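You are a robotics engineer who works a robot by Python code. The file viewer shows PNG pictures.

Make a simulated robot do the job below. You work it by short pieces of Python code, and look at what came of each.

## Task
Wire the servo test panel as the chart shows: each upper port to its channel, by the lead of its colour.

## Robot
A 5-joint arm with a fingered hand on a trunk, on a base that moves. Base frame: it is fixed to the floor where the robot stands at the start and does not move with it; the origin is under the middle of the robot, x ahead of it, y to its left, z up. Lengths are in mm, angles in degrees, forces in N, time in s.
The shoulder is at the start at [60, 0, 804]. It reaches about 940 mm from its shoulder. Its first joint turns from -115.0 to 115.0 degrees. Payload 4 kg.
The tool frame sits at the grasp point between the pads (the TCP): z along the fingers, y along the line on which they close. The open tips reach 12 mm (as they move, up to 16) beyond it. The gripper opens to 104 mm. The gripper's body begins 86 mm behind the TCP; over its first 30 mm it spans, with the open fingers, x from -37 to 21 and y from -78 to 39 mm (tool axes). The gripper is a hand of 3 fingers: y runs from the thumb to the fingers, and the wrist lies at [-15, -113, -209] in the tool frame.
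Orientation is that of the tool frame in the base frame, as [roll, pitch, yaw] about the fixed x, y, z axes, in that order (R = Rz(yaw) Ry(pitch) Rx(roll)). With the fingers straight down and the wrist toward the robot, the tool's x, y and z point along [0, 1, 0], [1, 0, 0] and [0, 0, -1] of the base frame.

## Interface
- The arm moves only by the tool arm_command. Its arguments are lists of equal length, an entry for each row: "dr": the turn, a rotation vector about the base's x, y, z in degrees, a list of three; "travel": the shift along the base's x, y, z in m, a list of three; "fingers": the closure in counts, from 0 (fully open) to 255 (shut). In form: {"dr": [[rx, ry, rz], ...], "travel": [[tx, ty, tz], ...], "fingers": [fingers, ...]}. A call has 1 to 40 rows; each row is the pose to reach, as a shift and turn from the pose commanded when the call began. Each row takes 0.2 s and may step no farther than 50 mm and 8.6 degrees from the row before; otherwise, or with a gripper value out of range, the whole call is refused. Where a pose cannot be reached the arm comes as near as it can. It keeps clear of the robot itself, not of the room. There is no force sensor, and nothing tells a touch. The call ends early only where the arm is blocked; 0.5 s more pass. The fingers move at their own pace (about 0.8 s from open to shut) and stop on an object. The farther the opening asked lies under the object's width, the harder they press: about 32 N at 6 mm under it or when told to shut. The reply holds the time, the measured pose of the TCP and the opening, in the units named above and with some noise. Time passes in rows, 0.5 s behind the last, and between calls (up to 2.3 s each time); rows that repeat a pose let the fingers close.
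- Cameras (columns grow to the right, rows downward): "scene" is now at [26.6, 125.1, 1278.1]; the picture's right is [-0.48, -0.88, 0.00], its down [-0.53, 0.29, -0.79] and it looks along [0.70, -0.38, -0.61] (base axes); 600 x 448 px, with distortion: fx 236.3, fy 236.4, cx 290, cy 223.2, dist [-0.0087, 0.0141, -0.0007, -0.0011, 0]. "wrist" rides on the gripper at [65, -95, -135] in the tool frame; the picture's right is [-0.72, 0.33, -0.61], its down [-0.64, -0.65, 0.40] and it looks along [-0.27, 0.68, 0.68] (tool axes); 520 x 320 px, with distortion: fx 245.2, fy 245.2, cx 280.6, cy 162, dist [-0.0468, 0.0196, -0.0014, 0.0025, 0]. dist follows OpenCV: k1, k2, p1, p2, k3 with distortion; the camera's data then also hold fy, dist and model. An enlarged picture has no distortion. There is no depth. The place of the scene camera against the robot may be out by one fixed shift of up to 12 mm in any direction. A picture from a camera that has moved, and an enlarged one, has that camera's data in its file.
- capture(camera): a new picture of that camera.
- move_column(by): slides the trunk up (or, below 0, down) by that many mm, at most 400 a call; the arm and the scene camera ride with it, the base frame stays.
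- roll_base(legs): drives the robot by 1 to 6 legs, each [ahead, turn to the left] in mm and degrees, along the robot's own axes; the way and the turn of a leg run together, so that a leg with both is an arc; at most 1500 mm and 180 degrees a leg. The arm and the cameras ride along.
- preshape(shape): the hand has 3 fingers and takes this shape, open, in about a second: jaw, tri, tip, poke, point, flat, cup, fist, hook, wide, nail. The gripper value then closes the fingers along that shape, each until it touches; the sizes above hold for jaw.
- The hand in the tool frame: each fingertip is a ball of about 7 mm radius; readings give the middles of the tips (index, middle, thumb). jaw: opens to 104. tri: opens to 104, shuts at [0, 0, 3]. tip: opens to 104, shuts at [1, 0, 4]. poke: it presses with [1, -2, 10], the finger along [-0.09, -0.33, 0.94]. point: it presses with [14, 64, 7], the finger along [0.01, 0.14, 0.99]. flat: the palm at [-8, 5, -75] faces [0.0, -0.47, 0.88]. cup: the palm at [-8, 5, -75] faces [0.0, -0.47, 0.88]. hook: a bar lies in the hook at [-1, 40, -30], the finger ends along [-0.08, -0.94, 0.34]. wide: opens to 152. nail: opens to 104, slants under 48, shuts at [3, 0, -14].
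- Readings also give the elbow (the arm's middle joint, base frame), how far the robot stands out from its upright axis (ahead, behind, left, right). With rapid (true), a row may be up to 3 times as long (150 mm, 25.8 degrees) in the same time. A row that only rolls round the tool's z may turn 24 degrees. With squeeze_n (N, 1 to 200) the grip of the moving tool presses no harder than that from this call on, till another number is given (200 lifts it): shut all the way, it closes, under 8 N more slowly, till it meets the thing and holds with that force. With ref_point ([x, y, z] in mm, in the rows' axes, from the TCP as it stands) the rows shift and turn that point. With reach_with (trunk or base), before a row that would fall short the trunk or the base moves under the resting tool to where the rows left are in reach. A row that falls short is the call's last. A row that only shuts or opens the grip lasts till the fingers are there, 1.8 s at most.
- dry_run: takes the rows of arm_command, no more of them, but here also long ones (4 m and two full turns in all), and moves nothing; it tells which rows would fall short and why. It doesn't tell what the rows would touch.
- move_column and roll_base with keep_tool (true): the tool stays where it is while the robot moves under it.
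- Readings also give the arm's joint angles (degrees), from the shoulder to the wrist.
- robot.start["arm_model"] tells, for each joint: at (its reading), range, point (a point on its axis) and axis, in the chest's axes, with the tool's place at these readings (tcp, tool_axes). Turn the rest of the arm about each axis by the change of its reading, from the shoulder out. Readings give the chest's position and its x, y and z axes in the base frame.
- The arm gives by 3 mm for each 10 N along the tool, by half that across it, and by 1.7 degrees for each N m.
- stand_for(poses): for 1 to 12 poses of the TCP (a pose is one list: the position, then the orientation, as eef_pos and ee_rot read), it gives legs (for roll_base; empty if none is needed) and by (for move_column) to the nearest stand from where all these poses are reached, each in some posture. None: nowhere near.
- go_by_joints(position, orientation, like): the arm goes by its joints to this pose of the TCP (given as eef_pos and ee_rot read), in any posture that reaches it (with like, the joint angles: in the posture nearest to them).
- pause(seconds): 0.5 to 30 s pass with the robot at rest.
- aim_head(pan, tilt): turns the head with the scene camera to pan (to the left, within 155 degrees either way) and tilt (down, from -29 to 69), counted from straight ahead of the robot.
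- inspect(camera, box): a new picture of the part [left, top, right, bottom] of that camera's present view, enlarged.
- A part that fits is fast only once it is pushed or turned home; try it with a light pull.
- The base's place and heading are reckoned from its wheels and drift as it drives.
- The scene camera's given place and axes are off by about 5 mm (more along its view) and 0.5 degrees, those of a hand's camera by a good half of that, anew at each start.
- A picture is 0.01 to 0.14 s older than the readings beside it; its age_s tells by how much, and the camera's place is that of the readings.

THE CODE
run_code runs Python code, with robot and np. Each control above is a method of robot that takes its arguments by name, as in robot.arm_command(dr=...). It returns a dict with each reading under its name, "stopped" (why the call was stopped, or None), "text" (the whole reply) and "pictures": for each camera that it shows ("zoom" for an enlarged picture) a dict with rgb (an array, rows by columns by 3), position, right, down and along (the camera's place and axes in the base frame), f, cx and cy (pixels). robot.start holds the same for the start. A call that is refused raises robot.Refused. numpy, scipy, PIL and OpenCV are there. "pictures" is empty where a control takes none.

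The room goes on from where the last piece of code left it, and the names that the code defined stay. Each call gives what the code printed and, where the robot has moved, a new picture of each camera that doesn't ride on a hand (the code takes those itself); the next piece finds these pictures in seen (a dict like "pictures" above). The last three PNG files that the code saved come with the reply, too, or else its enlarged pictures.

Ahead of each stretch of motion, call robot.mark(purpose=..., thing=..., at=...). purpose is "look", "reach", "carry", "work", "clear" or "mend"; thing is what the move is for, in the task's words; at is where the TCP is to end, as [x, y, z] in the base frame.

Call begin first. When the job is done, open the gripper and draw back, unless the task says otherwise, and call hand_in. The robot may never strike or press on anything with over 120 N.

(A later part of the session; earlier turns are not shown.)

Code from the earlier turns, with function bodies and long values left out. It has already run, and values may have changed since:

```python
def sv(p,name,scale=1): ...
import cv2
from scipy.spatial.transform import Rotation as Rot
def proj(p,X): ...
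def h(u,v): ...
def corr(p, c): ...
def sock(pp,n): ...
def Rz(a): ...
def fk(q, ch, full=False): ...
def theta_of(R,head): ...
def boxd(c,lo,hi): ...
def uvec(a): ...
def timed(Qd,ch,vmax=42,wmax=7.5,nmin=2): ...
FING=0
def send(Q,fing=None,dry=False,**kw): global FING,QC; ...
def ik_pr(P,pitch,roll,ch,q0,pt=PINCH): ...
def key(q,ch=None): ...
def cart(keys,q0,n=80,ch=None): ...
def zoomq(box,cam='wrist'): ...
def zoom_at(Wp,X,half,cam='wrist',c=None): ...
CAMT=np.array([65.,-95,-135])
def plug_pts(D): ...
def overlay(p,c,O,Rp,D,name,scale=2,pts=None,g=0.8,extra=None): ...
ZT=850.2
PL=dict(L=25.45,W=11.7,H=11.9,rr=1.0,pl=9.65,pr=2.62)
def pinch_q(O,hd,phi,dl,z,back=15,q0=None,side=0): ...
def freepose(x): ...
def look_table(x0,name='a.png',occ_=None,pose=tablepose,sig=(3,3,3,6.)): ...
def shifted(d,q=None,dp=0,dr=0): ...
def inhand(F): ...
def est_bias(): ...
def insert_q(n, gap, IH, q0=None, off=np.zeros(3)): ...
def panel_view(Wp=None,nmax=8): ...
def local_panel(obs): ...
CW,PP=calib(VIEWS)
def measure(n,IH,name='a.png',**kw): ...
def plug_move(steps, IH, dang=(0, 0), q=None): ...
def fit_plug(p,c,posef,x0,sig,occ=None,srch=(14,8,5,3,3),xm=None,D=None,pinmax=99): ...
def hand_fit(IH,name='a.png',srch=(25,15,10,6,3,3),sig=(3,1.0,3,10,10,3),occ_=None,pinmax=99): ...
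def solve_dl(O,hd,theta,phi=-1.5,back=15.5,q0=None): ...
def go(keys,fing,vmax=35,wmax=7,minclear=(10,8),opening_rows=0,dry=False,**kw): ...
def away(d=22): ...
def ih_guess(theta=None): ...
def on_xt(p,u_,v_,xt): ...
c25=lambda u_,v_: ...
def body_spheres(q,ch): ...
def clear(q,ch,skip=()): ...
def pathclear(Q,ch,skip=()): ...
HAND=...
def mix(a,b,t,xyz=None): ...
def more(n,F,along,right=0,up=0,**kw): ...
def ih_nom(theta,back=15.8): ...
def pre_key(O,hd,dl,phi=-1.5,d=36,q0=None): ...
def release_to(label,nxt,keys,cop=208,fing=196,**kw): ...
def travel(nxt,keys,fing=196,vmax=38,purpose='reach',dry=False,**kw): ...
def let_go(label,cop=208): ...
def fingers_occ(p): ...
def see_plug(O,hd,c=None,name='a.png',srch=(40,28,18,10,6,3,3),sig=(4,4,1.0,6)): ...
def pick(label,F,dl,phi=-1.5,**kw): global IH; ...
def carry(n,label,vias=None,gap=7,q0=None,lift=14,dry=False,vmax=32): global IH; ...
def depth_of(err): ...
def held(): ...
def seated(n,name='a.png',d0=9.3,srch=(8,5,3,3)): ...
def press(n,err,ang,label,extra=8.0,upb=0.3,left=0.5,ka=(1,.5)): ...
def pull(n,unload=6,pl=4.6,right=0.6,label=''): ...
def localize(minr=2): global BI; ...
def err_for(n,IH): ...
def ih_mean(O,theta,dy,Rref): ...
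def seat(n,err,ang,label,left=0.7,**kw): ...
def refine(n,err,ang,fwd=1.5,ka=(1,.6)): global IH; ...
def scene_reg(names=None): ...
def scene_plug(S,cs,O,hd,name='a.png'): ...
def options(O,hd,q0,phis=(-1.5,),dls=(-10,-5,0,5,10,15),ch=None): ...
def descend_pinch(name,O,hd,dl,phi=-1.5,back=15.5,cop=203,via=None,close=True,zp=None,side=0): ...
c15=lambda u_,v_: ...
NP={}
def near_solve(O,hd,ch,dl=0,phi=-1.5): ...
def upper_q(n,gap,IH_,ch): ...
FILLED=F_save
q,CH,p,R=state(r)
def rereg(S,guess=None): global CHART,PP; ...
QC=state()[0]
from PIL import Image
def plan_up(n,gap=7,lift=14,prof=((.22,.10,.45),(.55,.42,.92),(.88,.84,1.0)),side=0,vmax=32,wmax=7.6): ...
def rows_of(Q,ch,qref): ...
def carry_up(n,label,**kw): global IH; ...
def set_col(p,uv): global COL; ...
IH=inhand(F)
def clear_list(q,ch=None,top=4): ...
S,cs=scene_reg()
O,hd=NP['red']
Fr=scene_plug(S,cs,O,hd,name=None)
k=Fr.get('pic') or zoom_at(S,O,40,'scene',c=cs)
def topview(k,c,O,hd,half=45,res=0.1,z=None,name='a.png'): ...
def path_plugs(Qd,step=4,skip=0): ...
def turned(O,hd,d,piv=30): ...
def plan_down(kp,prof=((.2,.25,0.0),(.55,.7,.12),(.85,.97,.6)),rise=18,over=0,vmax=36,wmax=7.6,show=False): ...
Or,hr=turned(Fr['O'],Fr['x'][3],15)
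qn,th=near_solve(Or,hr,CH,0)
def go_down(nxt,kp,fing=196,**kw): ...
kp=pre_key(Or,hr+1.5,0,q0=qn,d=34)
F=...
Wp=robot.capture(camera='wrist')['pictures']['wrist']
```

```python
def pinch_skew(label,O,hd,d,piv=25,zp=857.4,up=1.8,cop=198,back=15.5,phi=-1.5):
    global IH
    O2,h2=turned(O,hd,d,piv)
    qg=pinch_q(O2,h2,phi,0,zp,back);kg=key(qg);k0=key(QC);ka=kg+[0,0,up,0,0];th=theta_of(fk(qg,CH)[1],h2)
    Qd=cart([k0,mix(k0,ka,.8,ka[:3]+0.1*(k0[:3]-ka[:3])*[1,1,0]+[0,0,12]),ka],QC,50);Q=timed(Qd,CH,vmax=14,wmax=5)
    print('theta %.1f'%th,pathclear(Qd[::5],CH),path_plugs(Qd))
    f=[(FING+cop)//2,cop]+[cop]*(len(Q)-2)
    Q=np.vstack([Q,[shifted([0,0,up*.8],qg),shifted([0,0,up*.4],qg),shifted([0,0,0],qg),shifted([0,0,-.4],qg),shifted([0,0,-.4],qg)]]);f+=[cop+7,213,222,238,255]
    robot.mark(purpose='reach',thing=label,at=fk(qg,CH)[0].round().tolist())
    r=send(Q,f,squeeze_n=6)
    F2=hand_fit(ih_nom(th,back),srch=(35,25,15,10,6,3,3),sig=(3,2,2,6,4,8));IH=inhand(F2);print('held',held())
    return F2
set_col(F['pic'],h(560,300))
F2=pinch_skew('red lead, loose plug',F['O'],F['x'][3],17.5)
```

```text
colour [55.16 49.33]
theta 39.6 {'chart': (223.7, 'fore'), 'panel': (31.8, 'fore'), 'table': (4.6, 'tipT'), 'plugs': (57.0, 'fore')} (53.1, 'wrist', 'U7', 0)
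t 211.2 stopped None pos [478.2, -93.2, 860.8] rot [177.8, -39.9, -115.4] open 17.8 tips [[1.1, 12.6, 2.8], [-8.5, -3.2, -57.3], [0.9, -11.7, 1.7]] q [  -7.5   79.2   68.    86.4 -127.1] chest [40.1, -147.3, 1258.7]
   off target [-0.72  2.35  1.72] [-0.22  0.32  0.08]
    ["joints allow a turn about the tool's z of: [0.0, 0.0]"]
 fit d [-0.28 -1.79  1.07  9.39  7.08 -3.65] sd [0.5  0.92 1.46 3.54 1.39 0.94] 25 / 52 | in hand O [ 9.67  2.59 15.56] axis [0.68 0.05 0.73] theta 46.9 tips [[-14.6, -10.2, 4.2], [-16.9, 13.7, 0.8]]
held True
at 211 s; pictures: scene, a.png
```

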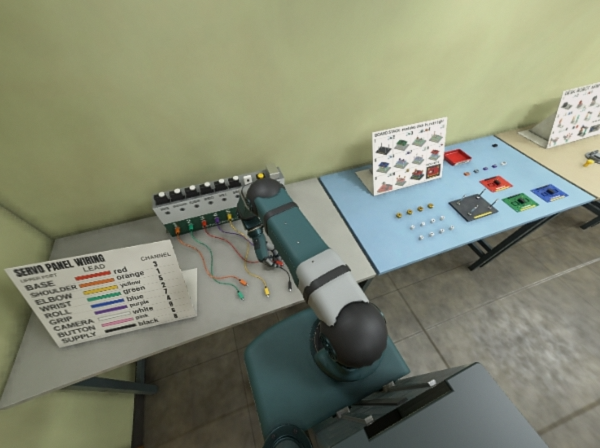

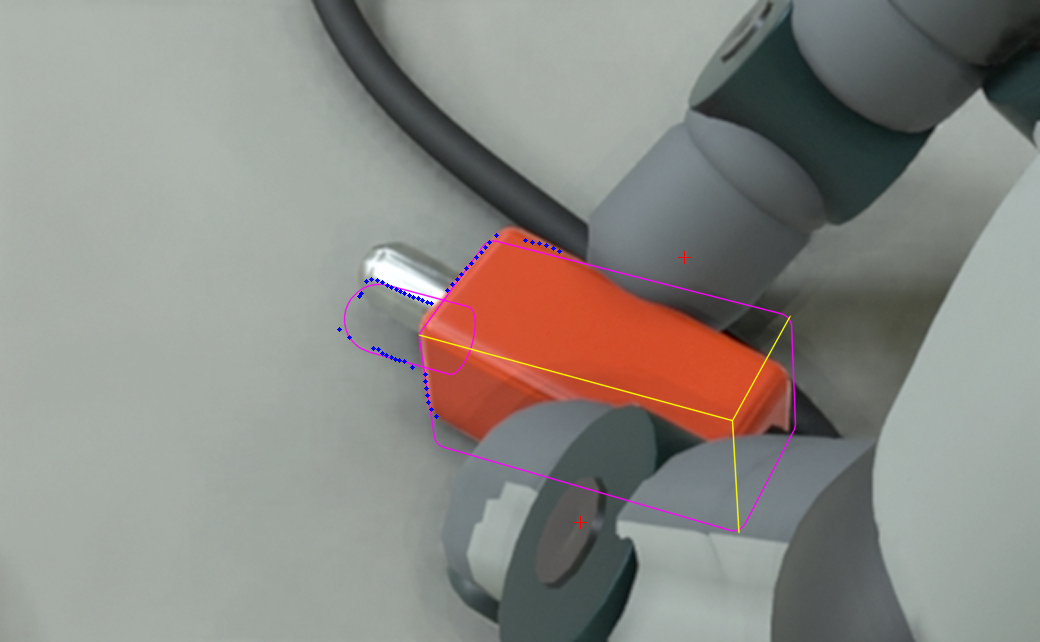

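```python
def ih_yaw(th,back,yaw):
    g=ih_nom(th,back);d=Rot.from_rotvec([0,0,np.radians(yaw)]).as_matrix()
    return (g[0]+g[1]@((np.eye(3)-d)@[-back,0,0]),g[1]@d)
F2=hand_fit(ih_yaw(39.6,15.5,-14),srch=(25,15,10,6,3,3),sig=(3,2,2,4,3,8));IH=inhand(F2)
for yaw in (0,-7,-14):
    for th in (40,44):
        qu,e=upper_q('U0',7,ih_yaw(th,15.5,yaw),CH);print(yaw,th,qu,round(e,2),clear(qu,CH))
```

```text
fit d [-0.3  -0.04  1.31 -0.94  2.14 -0.01] sd [0.28 0.36 0.62 0.91 0.56 0.38] 73 / 84 | in hand O [10.41  3.72 14.11] axis [0.72 0.24 0.65] theta 41.8 tips [[-11.9, -12.1, 2.1], [-18.6, 11.2, 3.0]]
0 40 [-28.9   56.59  83.5    2.75 154.67] 0.0 {'chart': (48.5, 'wrist'), 'panel': (24.5, 'tipI'), 'table': (124.4, 'pip'), 'plugs': (74.3, 'pip')}
0 44 [-29.17  56.81  85.78  -3.48 159.82] 0.0 {'chart': (40.0, 'wrist'), 'panel': (24.5, 'tipI'), 'table': (120.5, 'pip'), 'plugs': (72.1, 'pip')}
-7 40 [-28.68  57.05  86.95  -7.16 150.78] 0.0 {'chart': (42.1, 'wrist'), 'panel': (23.1, 'tipI'), 'table': (121.5, 'pip'), 'plugs': (70.1, 'pip')}
-7 44 [-28.99  57.81  88.78 -13.88 156.51] 0.0 {'chart': (36.5, 'wrist'), 'panel': (23.1, 'tipI'), 'table': (114.7, 'mcp'), 'plugs': (67.3, 'pip')}
-14 40 [-28.46  58.14  89.29 -16.34 146.61] 0.0 {'chart': (40.6, 'fore'), 'panel': (21.7, 'tipI'), 'table': (115.6, 'mcp'), 'plugs': (66.8, 'pip')}
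-14 44 [-28.8   59.51  90.58 -23.58 152.99] 0.0 {'chart': (38.2, 'fore'), 'panel': (21.7, 'tipI'), 'table': (107.5, 'mcp'), 'plugs': (63.3, 'prox')}
at 211 s; pictures: a.png
```

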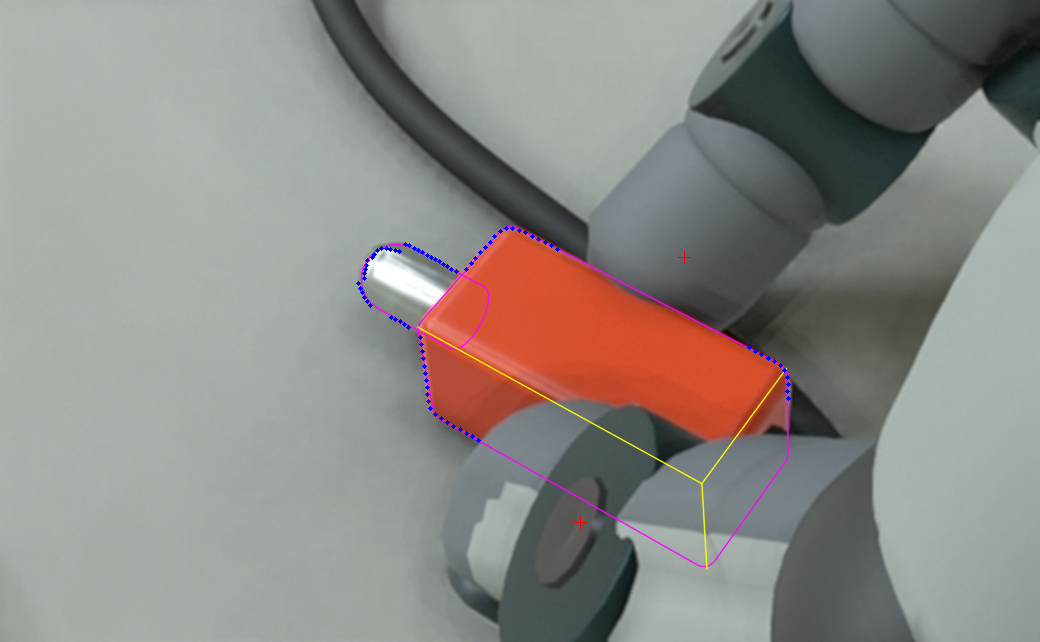

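```python
k0=key(QC)
Qd=cart([k0,k0+[0,0,14,0,0],k0+[2,6,40,-6,8]],QC,40);Q=timed(Qd,CH,vmax=18)
robot.mark(purpose='carry',thing='red plug to BASE port',at=(sock(PP,'U0')-[30,0,0]).round().tolist())
r=send(np.vstack([[QC],Q]),255,squeeze_n=15)
best=None
for yaw in (0,-7,-14):
    F_=hand_fit(ih_yaw(41,15.5,yaw),name=None,srch=(25,15,10,6,3,3),sig=(3,2,2,6,6,8))
    if best is None or F_['inl']>best['inl']: best=F_
F2=best;IH=inhand(F2);overlay(F2['pic'],CW,F2['O'],F2['R'],PL,'a.png',pts=F2['pts'])
Wp=robot.capture(camera='wrist')['pictures']['wrist'];sv(Wp,'w.png',scale=2)
```

```text
t 212.7 stopped None pos [481.3, -87.2, 899.8] rot [-171.0, -39.7, -126.6] open 16.1 tips [[1.7, 11.3, 2.5], [-9.0, -4.0, -59.0], [0.3, -10.3, 1.3]] q [  -8.5   69.9   77.7   79.6 -119.4] chest [40.5, -147.3, 1258.6]
   off target [0.51 2.24 0.76] [0.14 0.09 0.21]
    ["joints allow a turn about the tool's z of: [0.0, 0.0]"]
 fit d [-0.44 -0.92  0.86 -3.65 -0.26 -4.99] sd [0.14 0.3  0.44 0.86 0.62 0.4 ] 78 / 92 | in hand O [10.49  2.22 14.38] axis [0.76 0.09 0.65] theta 40.6 tips [[-13.6, -10.5, 2.6], [-17.3, 10.8, 4.0]]
 fit d [-0.3  -0.95  0.78 -3.7  -1.05  2.31] sd [0.19 0.3  0.47 0.87 0.64 0.41] 81 / 94 | in hand O [10.55  2.19 14.34] axis [0.76 0.08 0.64] theta 40.0 tips [[-13.6, -10.5, 2.7], [-17.2, 10.9, 4.1]]
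 fit d [-0.15 -0.95  0.7  -3.48 -1.41  9.37] sd [0.23 0.28 0.49 0.9  0.68 0.43] 79 / 93 | in hand O [10.55  2.21 14.39] axis [0.77 0.08 0.64] theta 39.9 tips [[-13.6, -10.4, 2.8], [-17.2, 10.9, 4.2]]
at 213 s; pictures: scene, a.png, w.png
```

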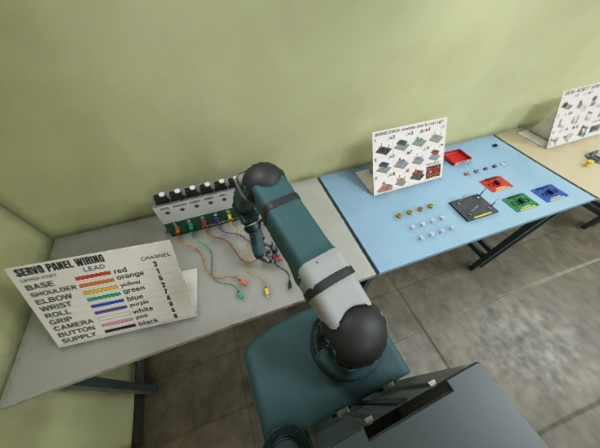

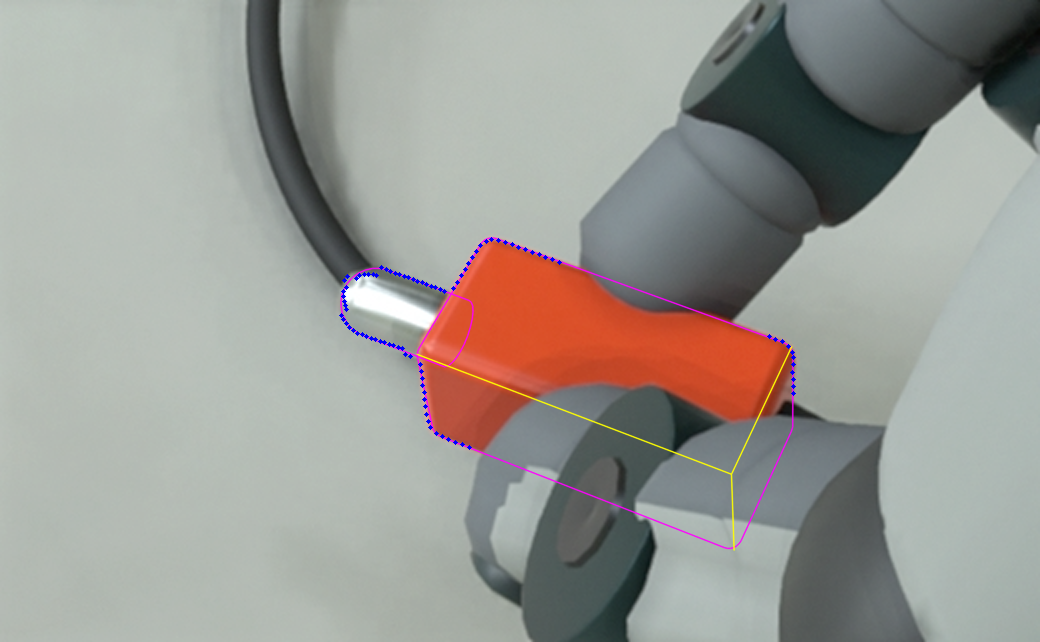

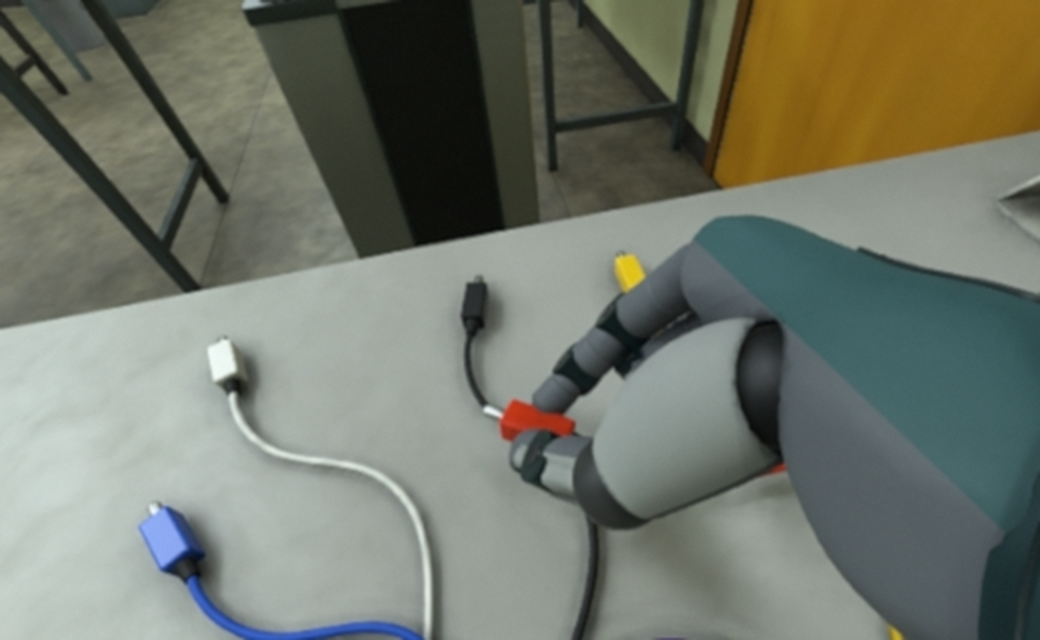

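```python
IH=ih_mean(IH[0]+[0,-.6,0],41,0.04,IH[1])
def plan_up2(n,gap=8,prof=((.2,.14,.1,.45),(.5,.5,.42,.9),(.85,.88,.88,1.0)),vmax=32,wmax=7.7,show=False):
    qs=insert_q(n,gap,IH,q0=upper_q(n,gap,IH,CH)[0]);ks=key(qs);k0=key(QC);d=ks[:3]-k0[:3]
    keys=[k0]+[mix(k0,ks,t,k0[:3]+d*[a_,b_,c_]) for t,a_,b_,c_ in prof]+[ks]
    Qd=cart(keys,QC,200);Q=timed(Qd,CH,vmax=vmax,wmax=wmax);pcl=pathclear(Qd[::3],CH);print(len(Q),'rows',pcl,path_plugs(Qd),qs)
    if show:
        for q in Q[::3]:
            p,R,pts=fk(q,CH,True);print(q,p.round(),pts[3].round(),clear(q,CH)['chart'],clear(q,CH)['panel'],clear_list(q,top=1))
    return Qd,Q,pcl
def carry_up2(n,label,**kw):
    global IH
    Qd,Q,pcl=plan_up2(n,**kw);assert pcl['chart'][0]>20 and pcl['panel'][0]>5 and pcl['plugs'][0]>1 and len(Q)<=40
    robot.mark(purpose='carry',thing=label,at=fk(Q[-1],CH)[0].round().tolist())
    r=send(Q,255,squeeze_n=15)
    F,err,ang=measure(n,IH,srch=(35,25,15,10,6,3,3),sig=(3,2,2,6,8,8));IH=inhand(F)
    return F,err,ang
F,err,ang=carry_up2('U0','red plug to BASE port',show=True)
Wp=robot.capture(camera='wrist')['pictures']['wrist'];sv(Wp,'w.png',scale=2)
```

```text
38 rows {'chart': (43.6, 'wrist'), 'panel': (26.5, 'tipI'), 'table': (38.5, 'tipI'), 'plugs': (73.5, 'pip')} (74.5, 'pip', 'L1', 196) [-29.02  56.58  85.67  -2.41 154.86]
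[  -8.48   69.3    78.12   79.02 -116.97] [482. -88. 901.] [ 637.  -11. 1065.] (217.4, 'fore') (73.8, 'fore') [(89.2, 'wrist', 'U7')]
[ -9.43  65.75  79.86  74.46 -96.98] [492. -78. 919.] [ 637.   -2. 1093.] (212.6, 'fore') (76.9, 'fore') [(102.1, 'wrist', 'U7')]
[-10.14  62.43  80.54  70.06 -74.87] [506. -62. 938.] [ 641.    6. 1122.] (209.0, 'palm') (79.3, 'fore') [(113.6, 'wrist', 'U7')]
[-10.65  59.59  80.46  65.98 -52.88] [523. -42. 954.] [ 646.   13. 1151.] (205.0, 'cam') (86.9, 'fore') [(120.4, 'palm', 'L4')]
[-11.53  57.03  79.61  62.27 -30.55] [545. -13. 970.] [ 651.   24. 1180.] (167.7, 'cam') (90.9, 'wrist') [(109.0, 'mcp', 'L4')]
[-12.75  54.69  78.96  58.04  -7.89] [569.  21. 984.] [ 652.   37. 1207.] (140.6, 'cam') (76.2, 'palm') [(108.0, 'pip', 'L4')]
[-14.19  52.44  79.83  52.12  14.99] [593.  57. 993.] [ 646.   50. 1225.] (132.4, 'cam') (57.3, 'palm') [(105.7, 'pip', 'L4')]
[-16.15  50.48  82.16  44.32  38.36] [614.  95. 997.] [ 632.   66. 1233.] (138.9, 'cam') (52.4, 'palm') [(108.1, 'tipI', 'L3')]
[-18.95  49.53  84.19  35.55  62.45] [ 636.  140. 1001.] [ 614.   89. 1233.] (134.9, 'palm') (47.7, 'mcp') [(102.0, 'tipI', 'L2')]
[-21.99  49.88  85.66  26.01  86.68] [ 657.  185. 1003.] [ 596.  113. 1222.] (114.6, 'palm') (47.5, 'mcp') [(95.4, 'tipI', 'L2')]
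[-24.76  51.41  86.54  15.99 110.57] [ 675.  222. 1003.] [ 579.  134. 1203.] (87.5, 'wrist') (51.1, 'pip') [(87.6, 'tipI', 'L1')]
[-27.11  53.79  86.71   5.98 133.98] [ 691.  250. 1003.] [ 564.  152. 1179.] (64.2, 'wrist') (37.8, 'tipI') [(83.3, 'midI', 'L1')]
[-28.87  56.34  85.8   -1.78 153.22] [ 703.  269. 1002.] [ 555.  166. 1159.] (43.8, 'wrist') (26.6, 'tipI') [(73.5, 'pip', 'L1')]
t 220.8 stopped None pos [704.0, 272.8, 1002.6] rot [-105.6, -16.1, -35.7] open 16.1 tips [[1.7, 11.3, 2.5], [-9.0, -4.0, -59.0], [0.8, -10.3, 1.4]] q [-29.   56.6  85.7  -2.7 154.6] chest [40.6, -147.3, 1258.6]
   off target [0.44 2.32 0.5 ] [-0.12 -0.16  0.34]
    ["joints allow a turn about the tool's z of: [0.0, 0.0]"]
 fit d [ 0.76 -0.49 -1.06  0.56 -3.25 -1.08] sd [0.16 0.27 0.47 0.89 0.57 0.36] 94 / 96 | in hand O [10.98  2.4  14.93] axis [0.79 0.06 0.61] theta 37.7 tips [[-14.4, -9.9, 3.6], [-17.0, 11.5, 5.2]]
 rings ['U2', 'U1', 'U0'] shift [-0.89 -0.1   0.66 -0.01 -0.    0.04] 
 TIP along -6.30 right 1.06 up -0.64 | axis right 3.2 up 0.7
at 221 s; pictures: scene, a.png, w.png
```

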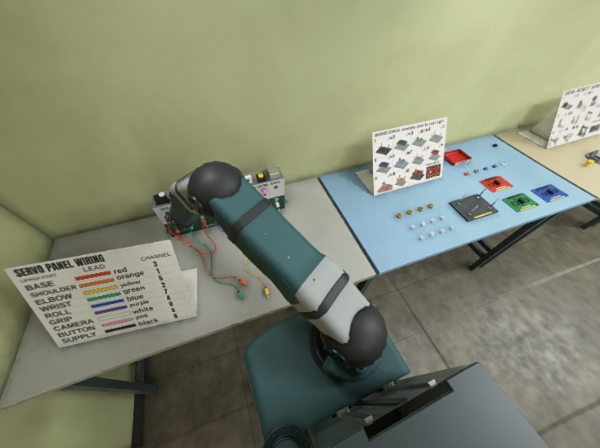

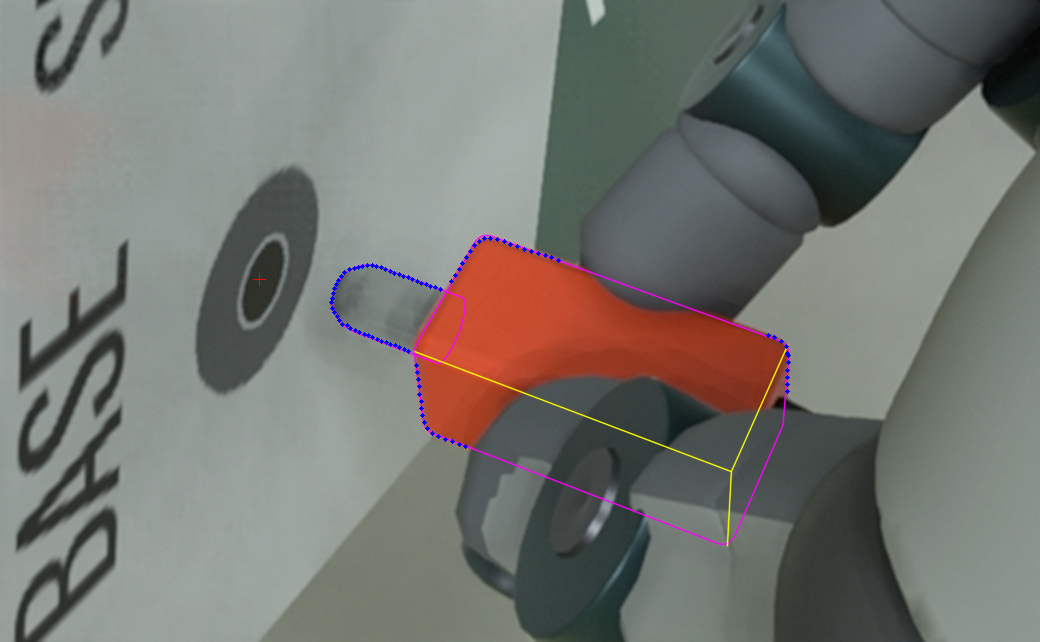

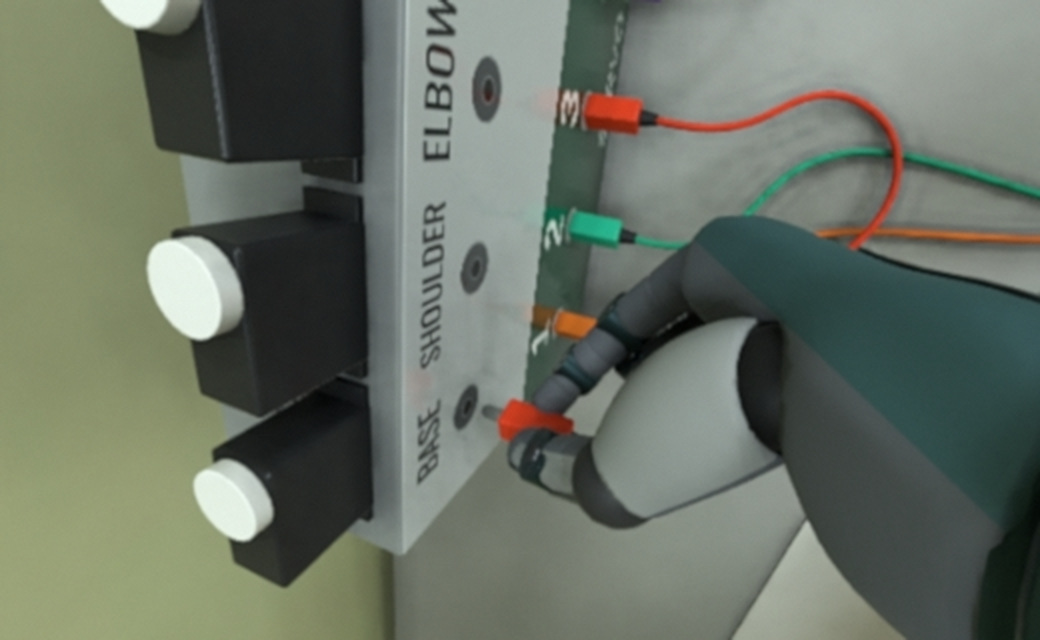

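```python
F=seat('U0',err,ang,'red plug into BASE port')
```

```text
t 222.9 stopped None pos [723.1, 272.0, 1003.6] rot [-109.6, -17.7, -31.9] open 15.8 tips [[2.0, 12.2, 2.4], [-9.0, -4.0, -59.0], [-0.6, -10.2, 0.9]] q [-27.9  58.7  79.    5.1 149.8] chest [38.4, -146.7, 1259.6]
   off target [-4.3  -0.03  0.09] [-0.01  0.32  0.07]
    ["joints allow a turn about the tool's z of: [0.0, 0.0]"]
 SEATED U0 depth 9.18 [ 0.19  0.07 -2.93  0.73  1.39] 54 / 54 axis right -1.3 up 0.8 cam bias [-3.17 -1.83  0.15]
t 223.5 stopped None pos [722.2, 271.1, 1004.0] rot [-109.4, -17.7, -32.1] open 15.7 tips [[1.7, 12.1, 2.8], [-9.0, -4.0, -59.0], [-0.6, -10.7, 0.8]] q [-28.   58.2  79.9   4.4 149.9] chest [39.9, -146.5, 1259.8]
   off target [0.74 0.62 0.5 ] [ 0.01  0.22 -0.07]
    ["joints allow a turn about the tool's z of: [0.0, 0.0]"]
t 224.3 stopped None pos [719.1, 271.0, 1003.4] rot [-109.2, -17.8, -32.0] open 14.4 tips [[0.9, 11.9, 3.2], [-9.0, -4.0, -59.0], [1.8, -11.4, 1.7]] q [-28.2  57.8  80.9   3.6 150. ] chest [40.3, -146.5, 1259.8]
   off target [ 2.23  0.71 -0.08] [-0.06  0.02  0.09]
    ["joints allow a turn about the tool's z of: [0.0, 0.0]"]
 SEATED U0 depth 9.18 [ 0.18  0.17 -0.33  0.7  -0.14] 61 / 62 axis right -0.5 up -0.5 cam bias [ 2.6  -0.22  0.42]
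at 224 s; pictures: scene, b.png, a.png
```

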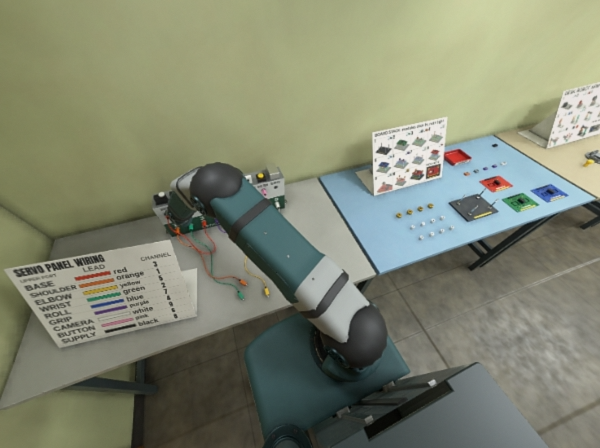

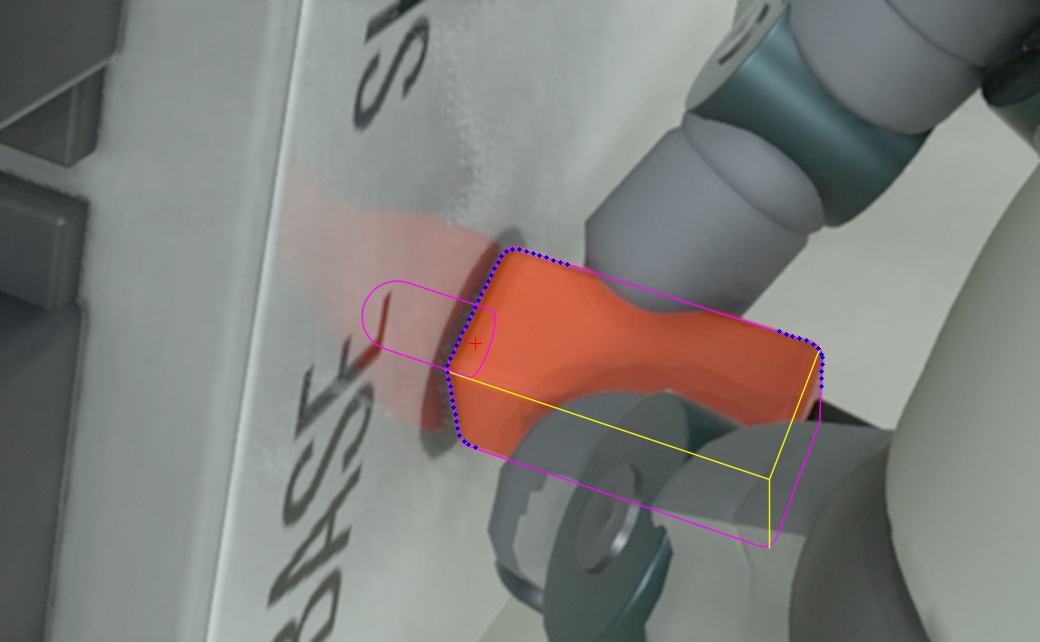

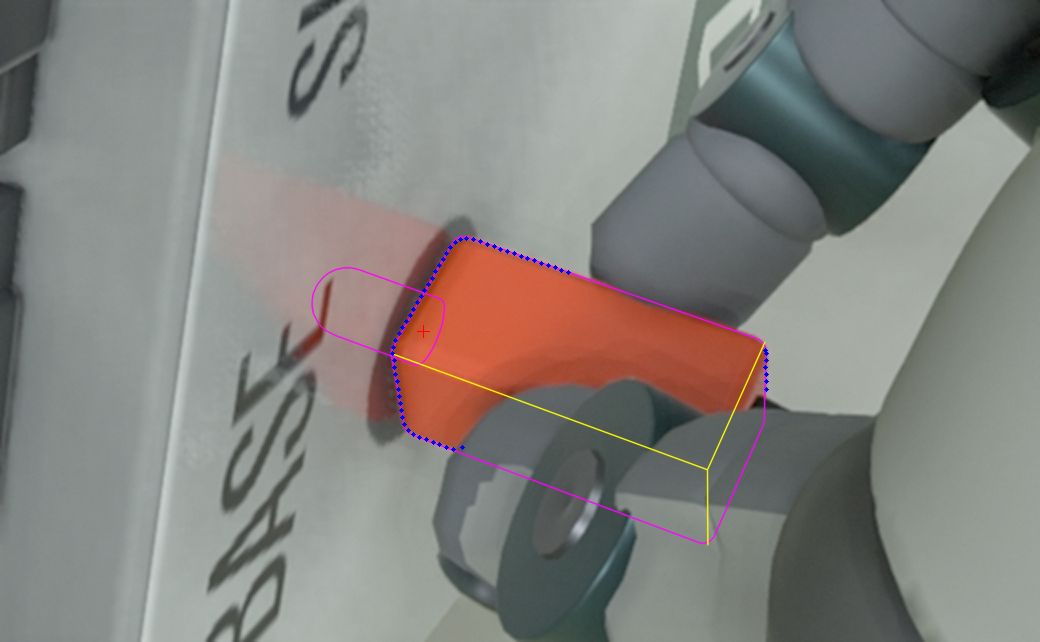

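```python
FILLED.add('U0');COL=None
O,hd=NP['purple'];O=O+[-1.2,-.85,-1.3]
def vis(q,O,hd):
    p,R=fk(q,CH);cam=p+R@CAMT;B_,P_=plug_pts(PL);X=O+np.vstack([B_,P_])@Rz(hd).T
    sp=[(v,r_) for n,v,r_ in HAND if n not in('cam','wrist')]
    C=np.array([p+R@(np.array(v,float)+([0,8,0] if v[1]>0 and v[2]>-40 else [0,-8,0] if v[2]>-40 else [0,0,0])) for v,r_ in sp]);Rr=np.array([r_ for v,r_ in sp])+1.5
    ok=[]
    for x in X:
        d=x-cam;L=np.linalg.norm(d);d/=L;t=np.clip((C-cam)@d,0,L);ok.append((np.linalg.norm(cam+t[:,None]*d-C,axis=1)>Rr).all())
    return np.mean(ok)
for dl in (2,5,8):
    q,th=near_solve(O,hd,CH,dl);print(dl,'th %.0f'%th,q,clear(q,CH)['panel'],clear_list(q,top=1))
    for d in (24,32):
        for sh in ((0,0,0),(-6,0,0),(-12,0,0),(-10,5,0)):
            kp=pre_key(O,hd,dl,q0=q,d=d)+np.r_[sh,0,0];qq,e=ik_pr(kp[:3],kp[3],kp[4],CH,q)
            print('    ',d,sh,clear(qq,CH)['panel'],clear(qq,CH)['table'],clear_list(qq,top=1),'vis %.2f'%vis(qq,O,hd))
for th in (15,19,23):
    IH_=ih_nom(th,15.5);qu,e=upper_q('U5',-9.4,IH_,CH);Rp=Rz(PP[3])
    print(th,qu,clear_list(qu,top=1),sorted([(round(float(min(boxd(Rp.T@(c_-PP[:3]),(0,-260,-50),(70,260,141)),boxd(Rp.T@(c_-PP[:3]),(6,-250,140),(60,250,182)))-r_),1),n) for n,c_,r_ in body_spheres(qu,CH)])[:7])
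```

```text
2 th 21 [   6.34   77.46   62.58   83.1  -148.48] (19.2, 'fore') [(14.7, 'wrist', 'U7')]
     24 (0, 0, 0) (15.9, 'fore') (21.5, 'tipT') [(24.3, 'wrist', 'U7')] vis 0.90
     24 (-6, 0, 0) (21.9, 'fore') (21.5, 'tipT') [(27.0, 'wrist', 'U7')] vis 0.68
     24 (-12, 0, 0) (27.7, 'fore') (21.5, 'tipT') [(30.1, 'wrist', 'U7')] vis 0.42
     24 (-10, 5, 0) (25.9, 'fore') (21.5, 'tipT') [(25.0, 'wrist', 'U7')] vis 0.70
     32 (0, 0, 0) (12.6, 'fore') (28.5, 'tipT') [(28.7, 'wrist', 'U7')] vis 0.90
     32 (-6, 0, 0) (18.6, 'fore') (28.5, 'tipT') [(31.0, 'wrist', 'U7')] vis 0.72
     32 (-12, 0, 0) (24.6, 'fore') (28.5, 'tipT') [(33.6, 'wrist', 'U7')] vis 0.41
     32 (-10, 5, 0) (22.6, 'fore') (28.5, 'tipT') [(28.7, 'wrist', 'U7')] vis 0.70
5 th 18 [   6.58   75.88   65.21   80.81 -152.76] (25.7, 'fore') [(20.2, 'wrist', 'U7')]
     24 (0, 0, 0) (21.9, 'fore') (21.5, 'tipT') [(30.0, 'wrist', 'U7')] vis 0.90
     24 (-6, 0, 0) (27.9, 'fore') (21.5, 'tipT') [(32.9, 'wrist', 'U7')] vis 0.71
     24 (-12, 0, 0) (33.9, 'fore') (21.5, 'tipT') [(36.1, 'wrist', 'U7')] vis 0.55
     24 (-10, 5, 0) (31.9, 'fore') (21.5, 'tipT') [(31.1, 'wrist', 'U7')] vis 0.70
     32 (0, 0, 0) (18.6, 'fore') (28.4, 'tipT') [(34.4, 'wrist', 'U7')] vis 0.90
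     32 (-6, 0, 0) (24.6, 'fore') (28.4, 'tipT') [(36.8, 'wrist', 'U7')] vis 0.75
     32 (-12, 0, 0) (30.6, 'fore') (28.4, 'tipT') [(39.6, 'wrist', 'U7')] vis 0.52
     32 (-10, 5, 0) (28.6, 'fore') (28.4, 'tipT') [(34.8, 'wrist', 'U7')] vis 0.70
8 th 15 [   6.83   74.58   67.38   78.94 -156.99] (31.5, 'fore') [(25.4, 'wrist', 'U7')]
     24 (0, 0, 0) (27.0, 'fore') (21.4, 'tipT') [(35.3, 'wrist', 'U7')] vis 0.90
     24 (-6, 0, 0) (33.0, 'fore') (21.4, 'tipT') [(38.3, 'wrist', 'U7')] vis 0.71
     24 (-12, 0, 0) (39.0, 'fore') (21.4, 'tipT') [(41.6, 'wrist', 'U7')] vis 0.60
     24 (-10, 5, 0) (37.0, 'fore') (21.4, 'tipT') [(36.7, 'wrist', 'U7')] vis 0.70
     32 (0, 0, 0) (23.8, 'fore') (28.3, 'tipT') [(39.6, 'wrist', 'U7')] vis 0.90
     32 (-6, 0, 0) (29.7, 'fore') (28.3, 'tipT') [(42.2, 'wrist', 'U7')] vis 0.76
     32 (-12, 0, 0) (35.7, 'fore') (28.3, 'tipT') [(45.1, 'wrist', 'U7')] vis 0.60
     32 (-10, 5, 0) (33.7, 'fore') (28.3, 'tipT') [(40.3, 'wrist', 'U7')] vis 0.70
15 [ -4.56  51.44  80.98  35.55 106.78] [(32.6, 'mcp', 'U7')] [(8.0, 'tipI'), (8.5, 'tipT'), (11.8, 'dip'), (12.0, 'ipT'), (13.8, 'midI'), (14.9, 'pip'), (16.9, 'thumb')]
19 [ -4.67  50.02  84.83  29.95 109.54] [(32.5, 'mcp', 'U7')] [(8.0, 'tipI'), (8.5, 'tipT'), (12.8, 'dip'), (13.2, 'ipT'), (15.5, 'midI'), (17.3, 'pip'), (19.0, 'thumb')]
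23 [ -4.79  48.87  88.36  24.42 112.42] [(32.7, 'mcp', 'U7')] [(8.0, 'tipI'), (8.6, 'tipT'), (13.8, 'dip'), (14.4, 'ipT'), (17.1, 'midI'), (19.6, 'pip'), (21.2, 'thumb')]
at 224 s; pictures: none, as the robot has not moved
```

```python
q,th=near_solve(O,hd,CH,4.5);kp=pre_key(O,hd,4.5,q0=q,d=28)+[-2,0,0,0,0]
Qd,Q,pcl=plan_down(kp,prof=((.2,.3,0.0),(.55,.75,.12),(.85,.98,.62)),over=25,wmax=8.0,show=True)
```

```text
39 rows {'chart': (57.7, 'wrist'), 'panel': (12.3, 'tipI'), 'table': (27.4, 'tipT'), 'plugs': (-3.7, 'tipI')} later (33.1, 'wrist', 'U7', 198)
[-27.95  55.97  84.1    2.19 150.05] [ 710.  262. 1007.] [ 567.  163. 1170.] (19.3, 'tipI') [(2.7, 'tipI', 'U0')]
[-23.74  45.94  98.85   1.77 133.77] [ 673.  192. 1023.] [ 541.  102. 1200.] (58.4, 'tipI') [(73.0, 'tipT', 'U0')]
[-19.72  41.98 100.36  11.12 107.59] [ 657.  149. 1029.] [ 554.   69. 1228.] (74.3, 'pip') [(116.3, 'tipT', 'U0')]
[-15.37  39.68 100.19  20.65  80.9 ] [ 639.  100. 1030.] [ 570.   34. 1249.] (76.2, 'prox') [(127.4, 'tipI', 'L3')]
[-10.68  38.84  99.39  29.47  53.72] [ 616.   44. 1028.] [ 586.   -4. 1260.] (78.9, 'mcp') [(120.9, 'mcp', 'U7')]
[-6.53 40.02 97.04 37.71 26.88] [ 595.   -9. 1024.] [ 604.  -37. 1261.] (79.8, 'palm') [(96.7, 'mcp', 'U7')]
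[-3.28 42.73 93.63 45.3   0.84] [ 579.  -55. 1018.] [ 623.  -64. 1252.] (82.2, 'palm') [(78.9, 'mcp', 'U7')]
[ -1.01  46.29  89.65  52.35 -24.3 ] [ 569.  -92. 1010.] [ 641.  -83. 1238.] (88.4, 'palm') [(67.2, 'mcp', 'U7')]
[  1.25  50.5   86.32  58.09 -49.38] [ 561. -127.  994.] [ 654. -104. 1213.] (100.2, 'wrist') [(63.2, 'mcp', 'U7')]
[  3.43  55.05  83.32  63.13 -74.33] [ 555. -158.  972.] [ 662. -125. 1183.] (90.1, 'wrist') [(63.5, 'palm', 'U7')]
[  5.03  59.74  79.91  68.29 -98.71] [ 551. -178.  948.] [ 669. -141. 1152.] (73.0, 'fore') [(65.9, 'palm', 'U7')]
[   5.99   64.9    75.11   74.21 -122.5 ] [ 551. -186.  923.] [ 679. -150. 1121.] (49.4, 'fore') [(56.0, 'palm', 'U7')]
[   7.26   71.82   67.13   81.45 -145.91] [ 556. -191.  894.] [ 694. -164. 1087.] (26.2, 'fore') [(36.2, 'wrist', 'U7')]
at 224 s; pictures: none, as the robot has not moved
```

```python
let_go('red plug in BASE port')
r=go_down('purple lead, loose plug',kp,prof=((.2,.27,0.0),(.55,.75,.12),(.85,.98,.62)),over=25,wmax=8.0)
F=see_plug(O,hd)
for i in range(2): F=see_plug(F['O'],F['x'][3])
Wp=robot.capture(camera='wrist')['pictures']['wrist'];sv(Wp,'w.png',scale=2)
z=zoomq((200,150,350,270),'scene');sv(z,'b.png',scale=2)
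```

```text
t 225.4 stopped None pos [716.9, 272.2, 1003.4] rot [-109.3, -17.8, -32.1] open 19.6 tips [[0.8, 16.1, 3.5], [-8.9, -4.2, -54.0], [1.5, -16.5, 1.9]] q [-28.2  57.8  81.    3.6 150. ] chest [40.0, -146.6, 1259.8]
   off target [ 0.03  1.91 -0.08] [-0.14  0.07 -0.04]
    ["joints allow a turn about the tool's z of: [0.0, 0.0]"]
39 rows {'chart': (57.7, 'wrist'), 'panel': (12.3, 'tipI'), 'table': (27.4, 'tipT'), 'plugs': (-3.7, 'tipI')} later (33.1, 'wrist', 'U7', 198)
t 233.6 stopped None pos [558.6, -189.3, 887.1] rot [178.3, -18.3, -113.6] open 21.3 tips [[0.2, 17.9, 4.1], [-7.9, -4.1, -47.3], [0.1, -20.4, 3.1]] q [   7.5   74.2   64.1   83.9 -152.1] chest [40.0, -146.7, 1259.8]
   off target [0.35 1.92 1.75] [-0.04  0.14  0.15]
    ["joints allow a turn about the tool's z of: [0.0, 0.0]"]
 no rings; BI [0.71 1.01 0.6 ]
 plug [ 540.89 -196.81  855.63 -116.23] [0.28 0.15 0.5  0.16] 103 / 132 moved [-0.82  0.82]
 no rings; BI [0.55 1.17 0.75]
 plug [ 540.66 -196.66  855.73 -116.31] [0.28 0.15 0.5  0.16] 105 / 131 moved [-0.23  0.14]
 no rings; BI [0.46 1.24 0.82]
 plug [ 540.44 -196.52  855.57 -116.28] [0.28 0.15 0.5  0.16] 105 / 132 moved [-0.22  0.15]
at 234 s; pictures: scene, a.png, w.png, b.png
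```

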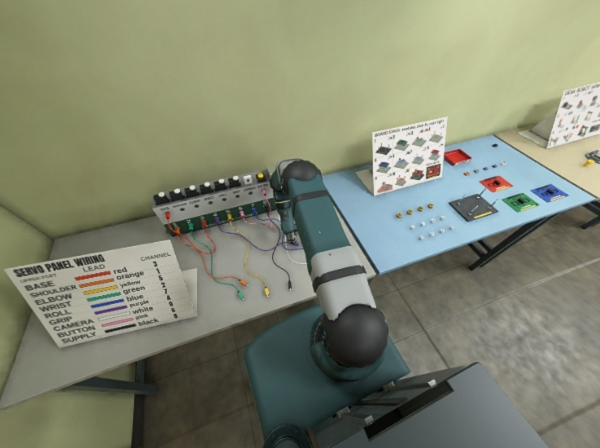

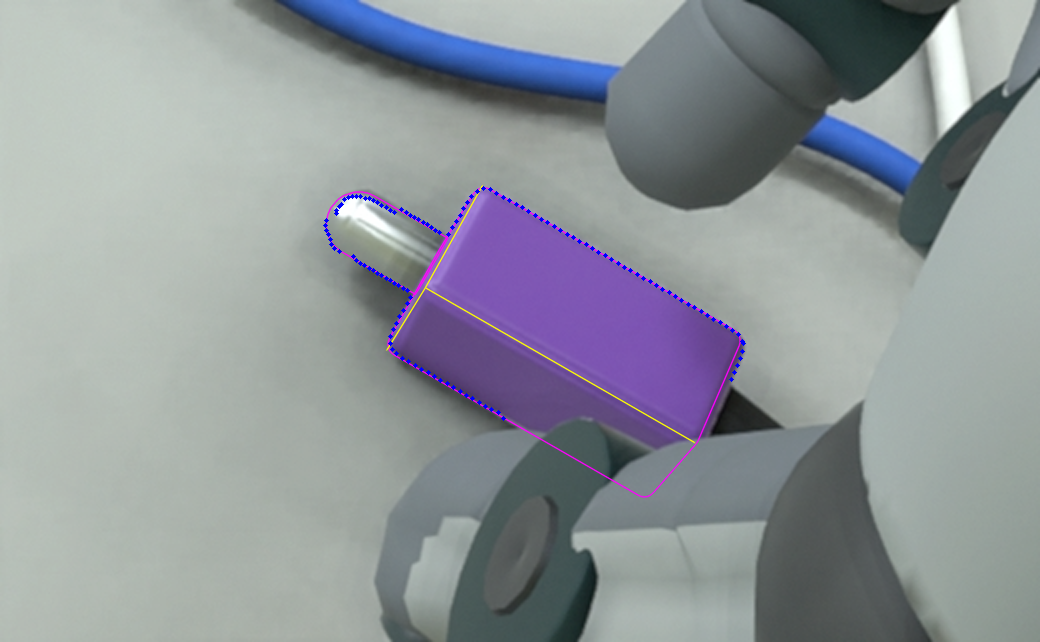

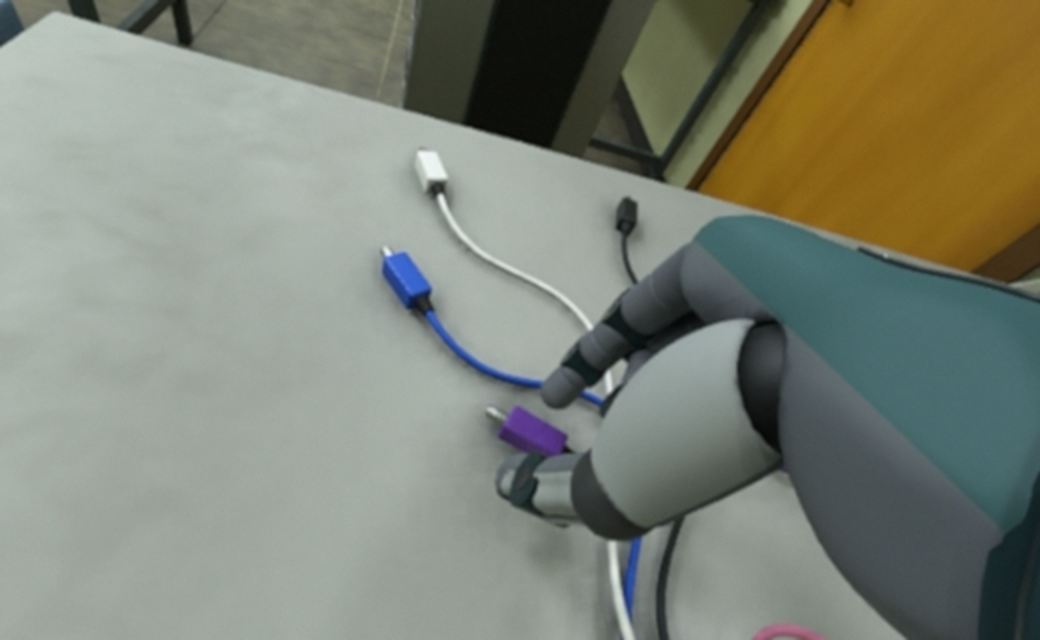

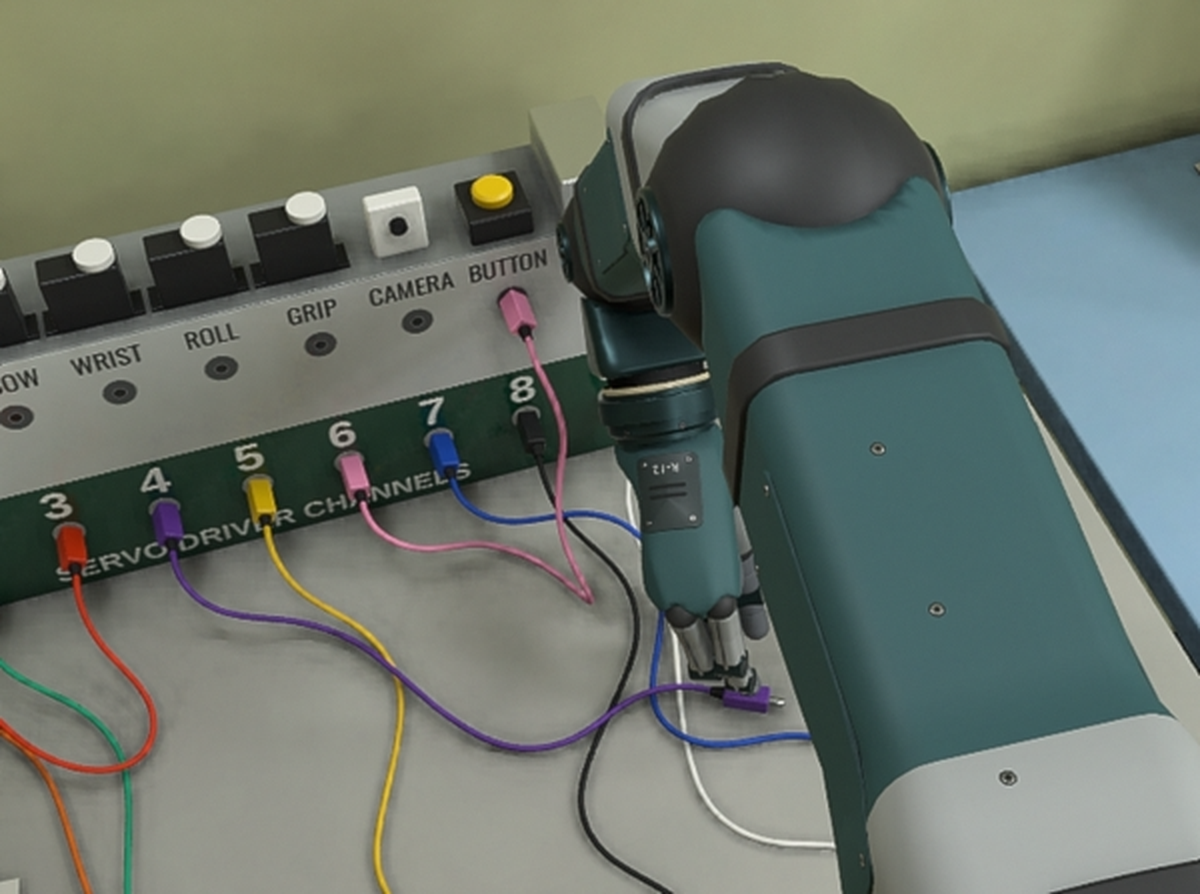

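```python
set_col(F['pic'],h(580,310))
F2=pinch_skew('purple lead, loose plug',F['O'],F['x'][3],0.5,zp=857.3,up=0.3,cop=202,back=15.5)
Qd,Q,pcl=plan_up('U5',gap=22,prof=((.22,-.03,.42),(.55,.25,.92),(.88,.8,1.0)));print(path_plugs(Qd))
```

```text
colour [ 38.22 -46.96]
theta 20.9 {'chart': (339.3, 'fore'), 'panel': (21.3, 'fore'), 'table': (2.4, 'tipT'), 'plugs': (26.0, 'fore')} (15.9, 'wrist', 'U7', 48)
t 236.3 stopped None pos [549.1, -180.3, 860.8] rot [178.6, -20.9, -115.3] open 17.9 tips [[0.3, 11.0, 2.1], [-7.8, -4.3, -58.1], [1.4, -12.6, 1.6]] q [   6.2   77.2   63.2   82.6 -148.3] chest [39.8, -146.7, 1259.8]
   off target [1.37 2.09 1.63] [-0.09 -0.17 -0.02]
    ["joints allow a turn about the tool's z of: [0.0, 0.0]"]
 fit d [ 1.21  0.25  0.99 -2.27  3.04 -1.91] sd [0.03 0.24 0.39 0.83 0.84 0.53] 89 / 111 | in hand O [15.08  0.26 11.56] axis [0.91 0.03 0.41] theta 23.9 tips [[-17.0, -11.4, 2.2], [-17.0, 12.1, 4.0]]
held True
37 rows {'chart': (260.1, 'wrist'), 'panel': (21.1, 'fore'), 'table': (-1.2, 'tipT'), 'plugs': (23.3, 'fore')} [ -5.1   44.62  98.34  16.7  111.85]
(15.4, 'wrist', 'U7', 0)
at 236 s; pictures: scene, a.png
```

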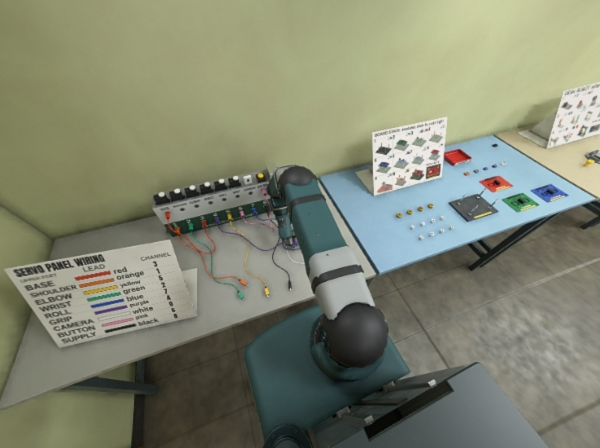

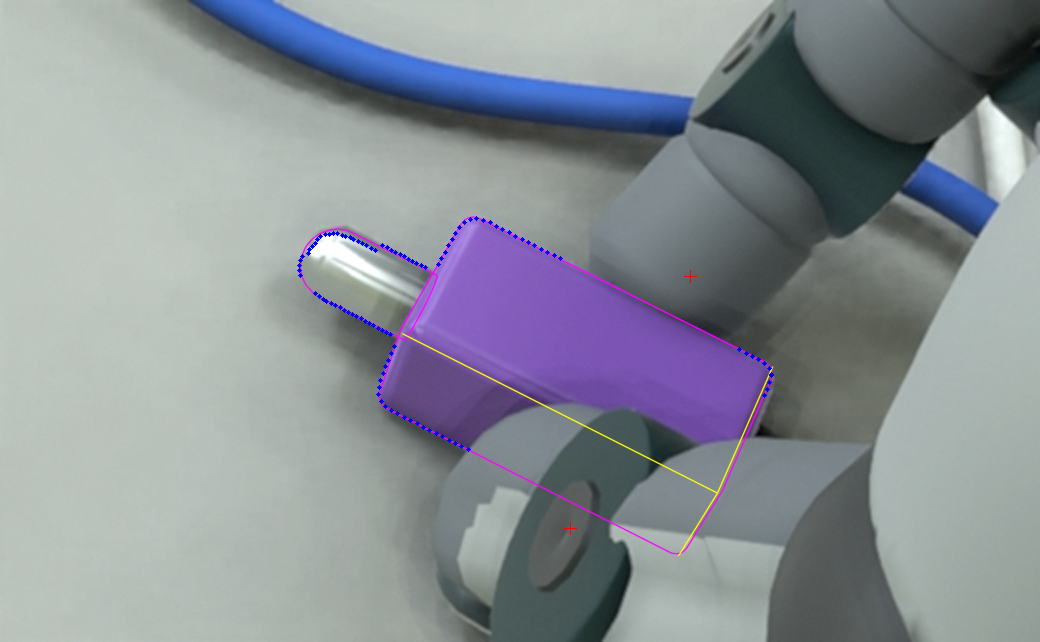

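```python
IH=ih_mean(IH[0],23,0.02,IH[1])
F,err,ang=carry_up('U5','purple plug to GRIP port',gap=18,prof=((.22,-.03,.42),(.55,.25,.92),(.88,.8,1.0)))
Wp=robot.capture(camera='wrist')['pictures']['wrist'];sv(Wp,'w.png',scale=2)
```

```text
37 rows {'chart': (262.5, 'wrist'), 'panel': (21.1, 'fore'), 'table': (-1.2, 'tipT'), 'plugs': (23.3, 'fore')} [ -5.05  45.3   96.31  19.3  111.8 ]
t 244.4 stopped None pos [703.9, -4.2, 1003.2] rot [-135.6, -17.7, -12.8] open 11.2 tips [[0.7, 10.8, 4.0], [-8.6, -1.9, -57.7], [-0.2, -12.2, 1.9]] q [ -5.1  45.3  96.4  19.1 112. ] chest [40.1, -146.7, 1259.8]
   off target [-0.4   0.89  0.44] [ 0.06 -0.03 -0.11]
    ["joints allow a turn about the tool's z of: [0.0, 0.0]"]
 fit d [ 0.14  0.25 -0.72 -0.73  0.74  0.98] sd [0.04 0.22 0.4  0.8  0.7  0.42] 107 / 117 | in hand O [14.86 -0.2  12.48] axis [0.92 0.   0.4 ] theta 23.8 tips [[-16.3, -11.2, 1.5], [-18.1, 11.7, 4.2]]
 rings ['U6', 'U5', 'U4'] shift [-0.8   0.5   0.36  0.   -0.   -0.08] 
 TIP along -16.92 right -0.65 up -0.79 | axis right -1.1 up 0.1
at 244 s; pictures: scene, a.png, w.png
```

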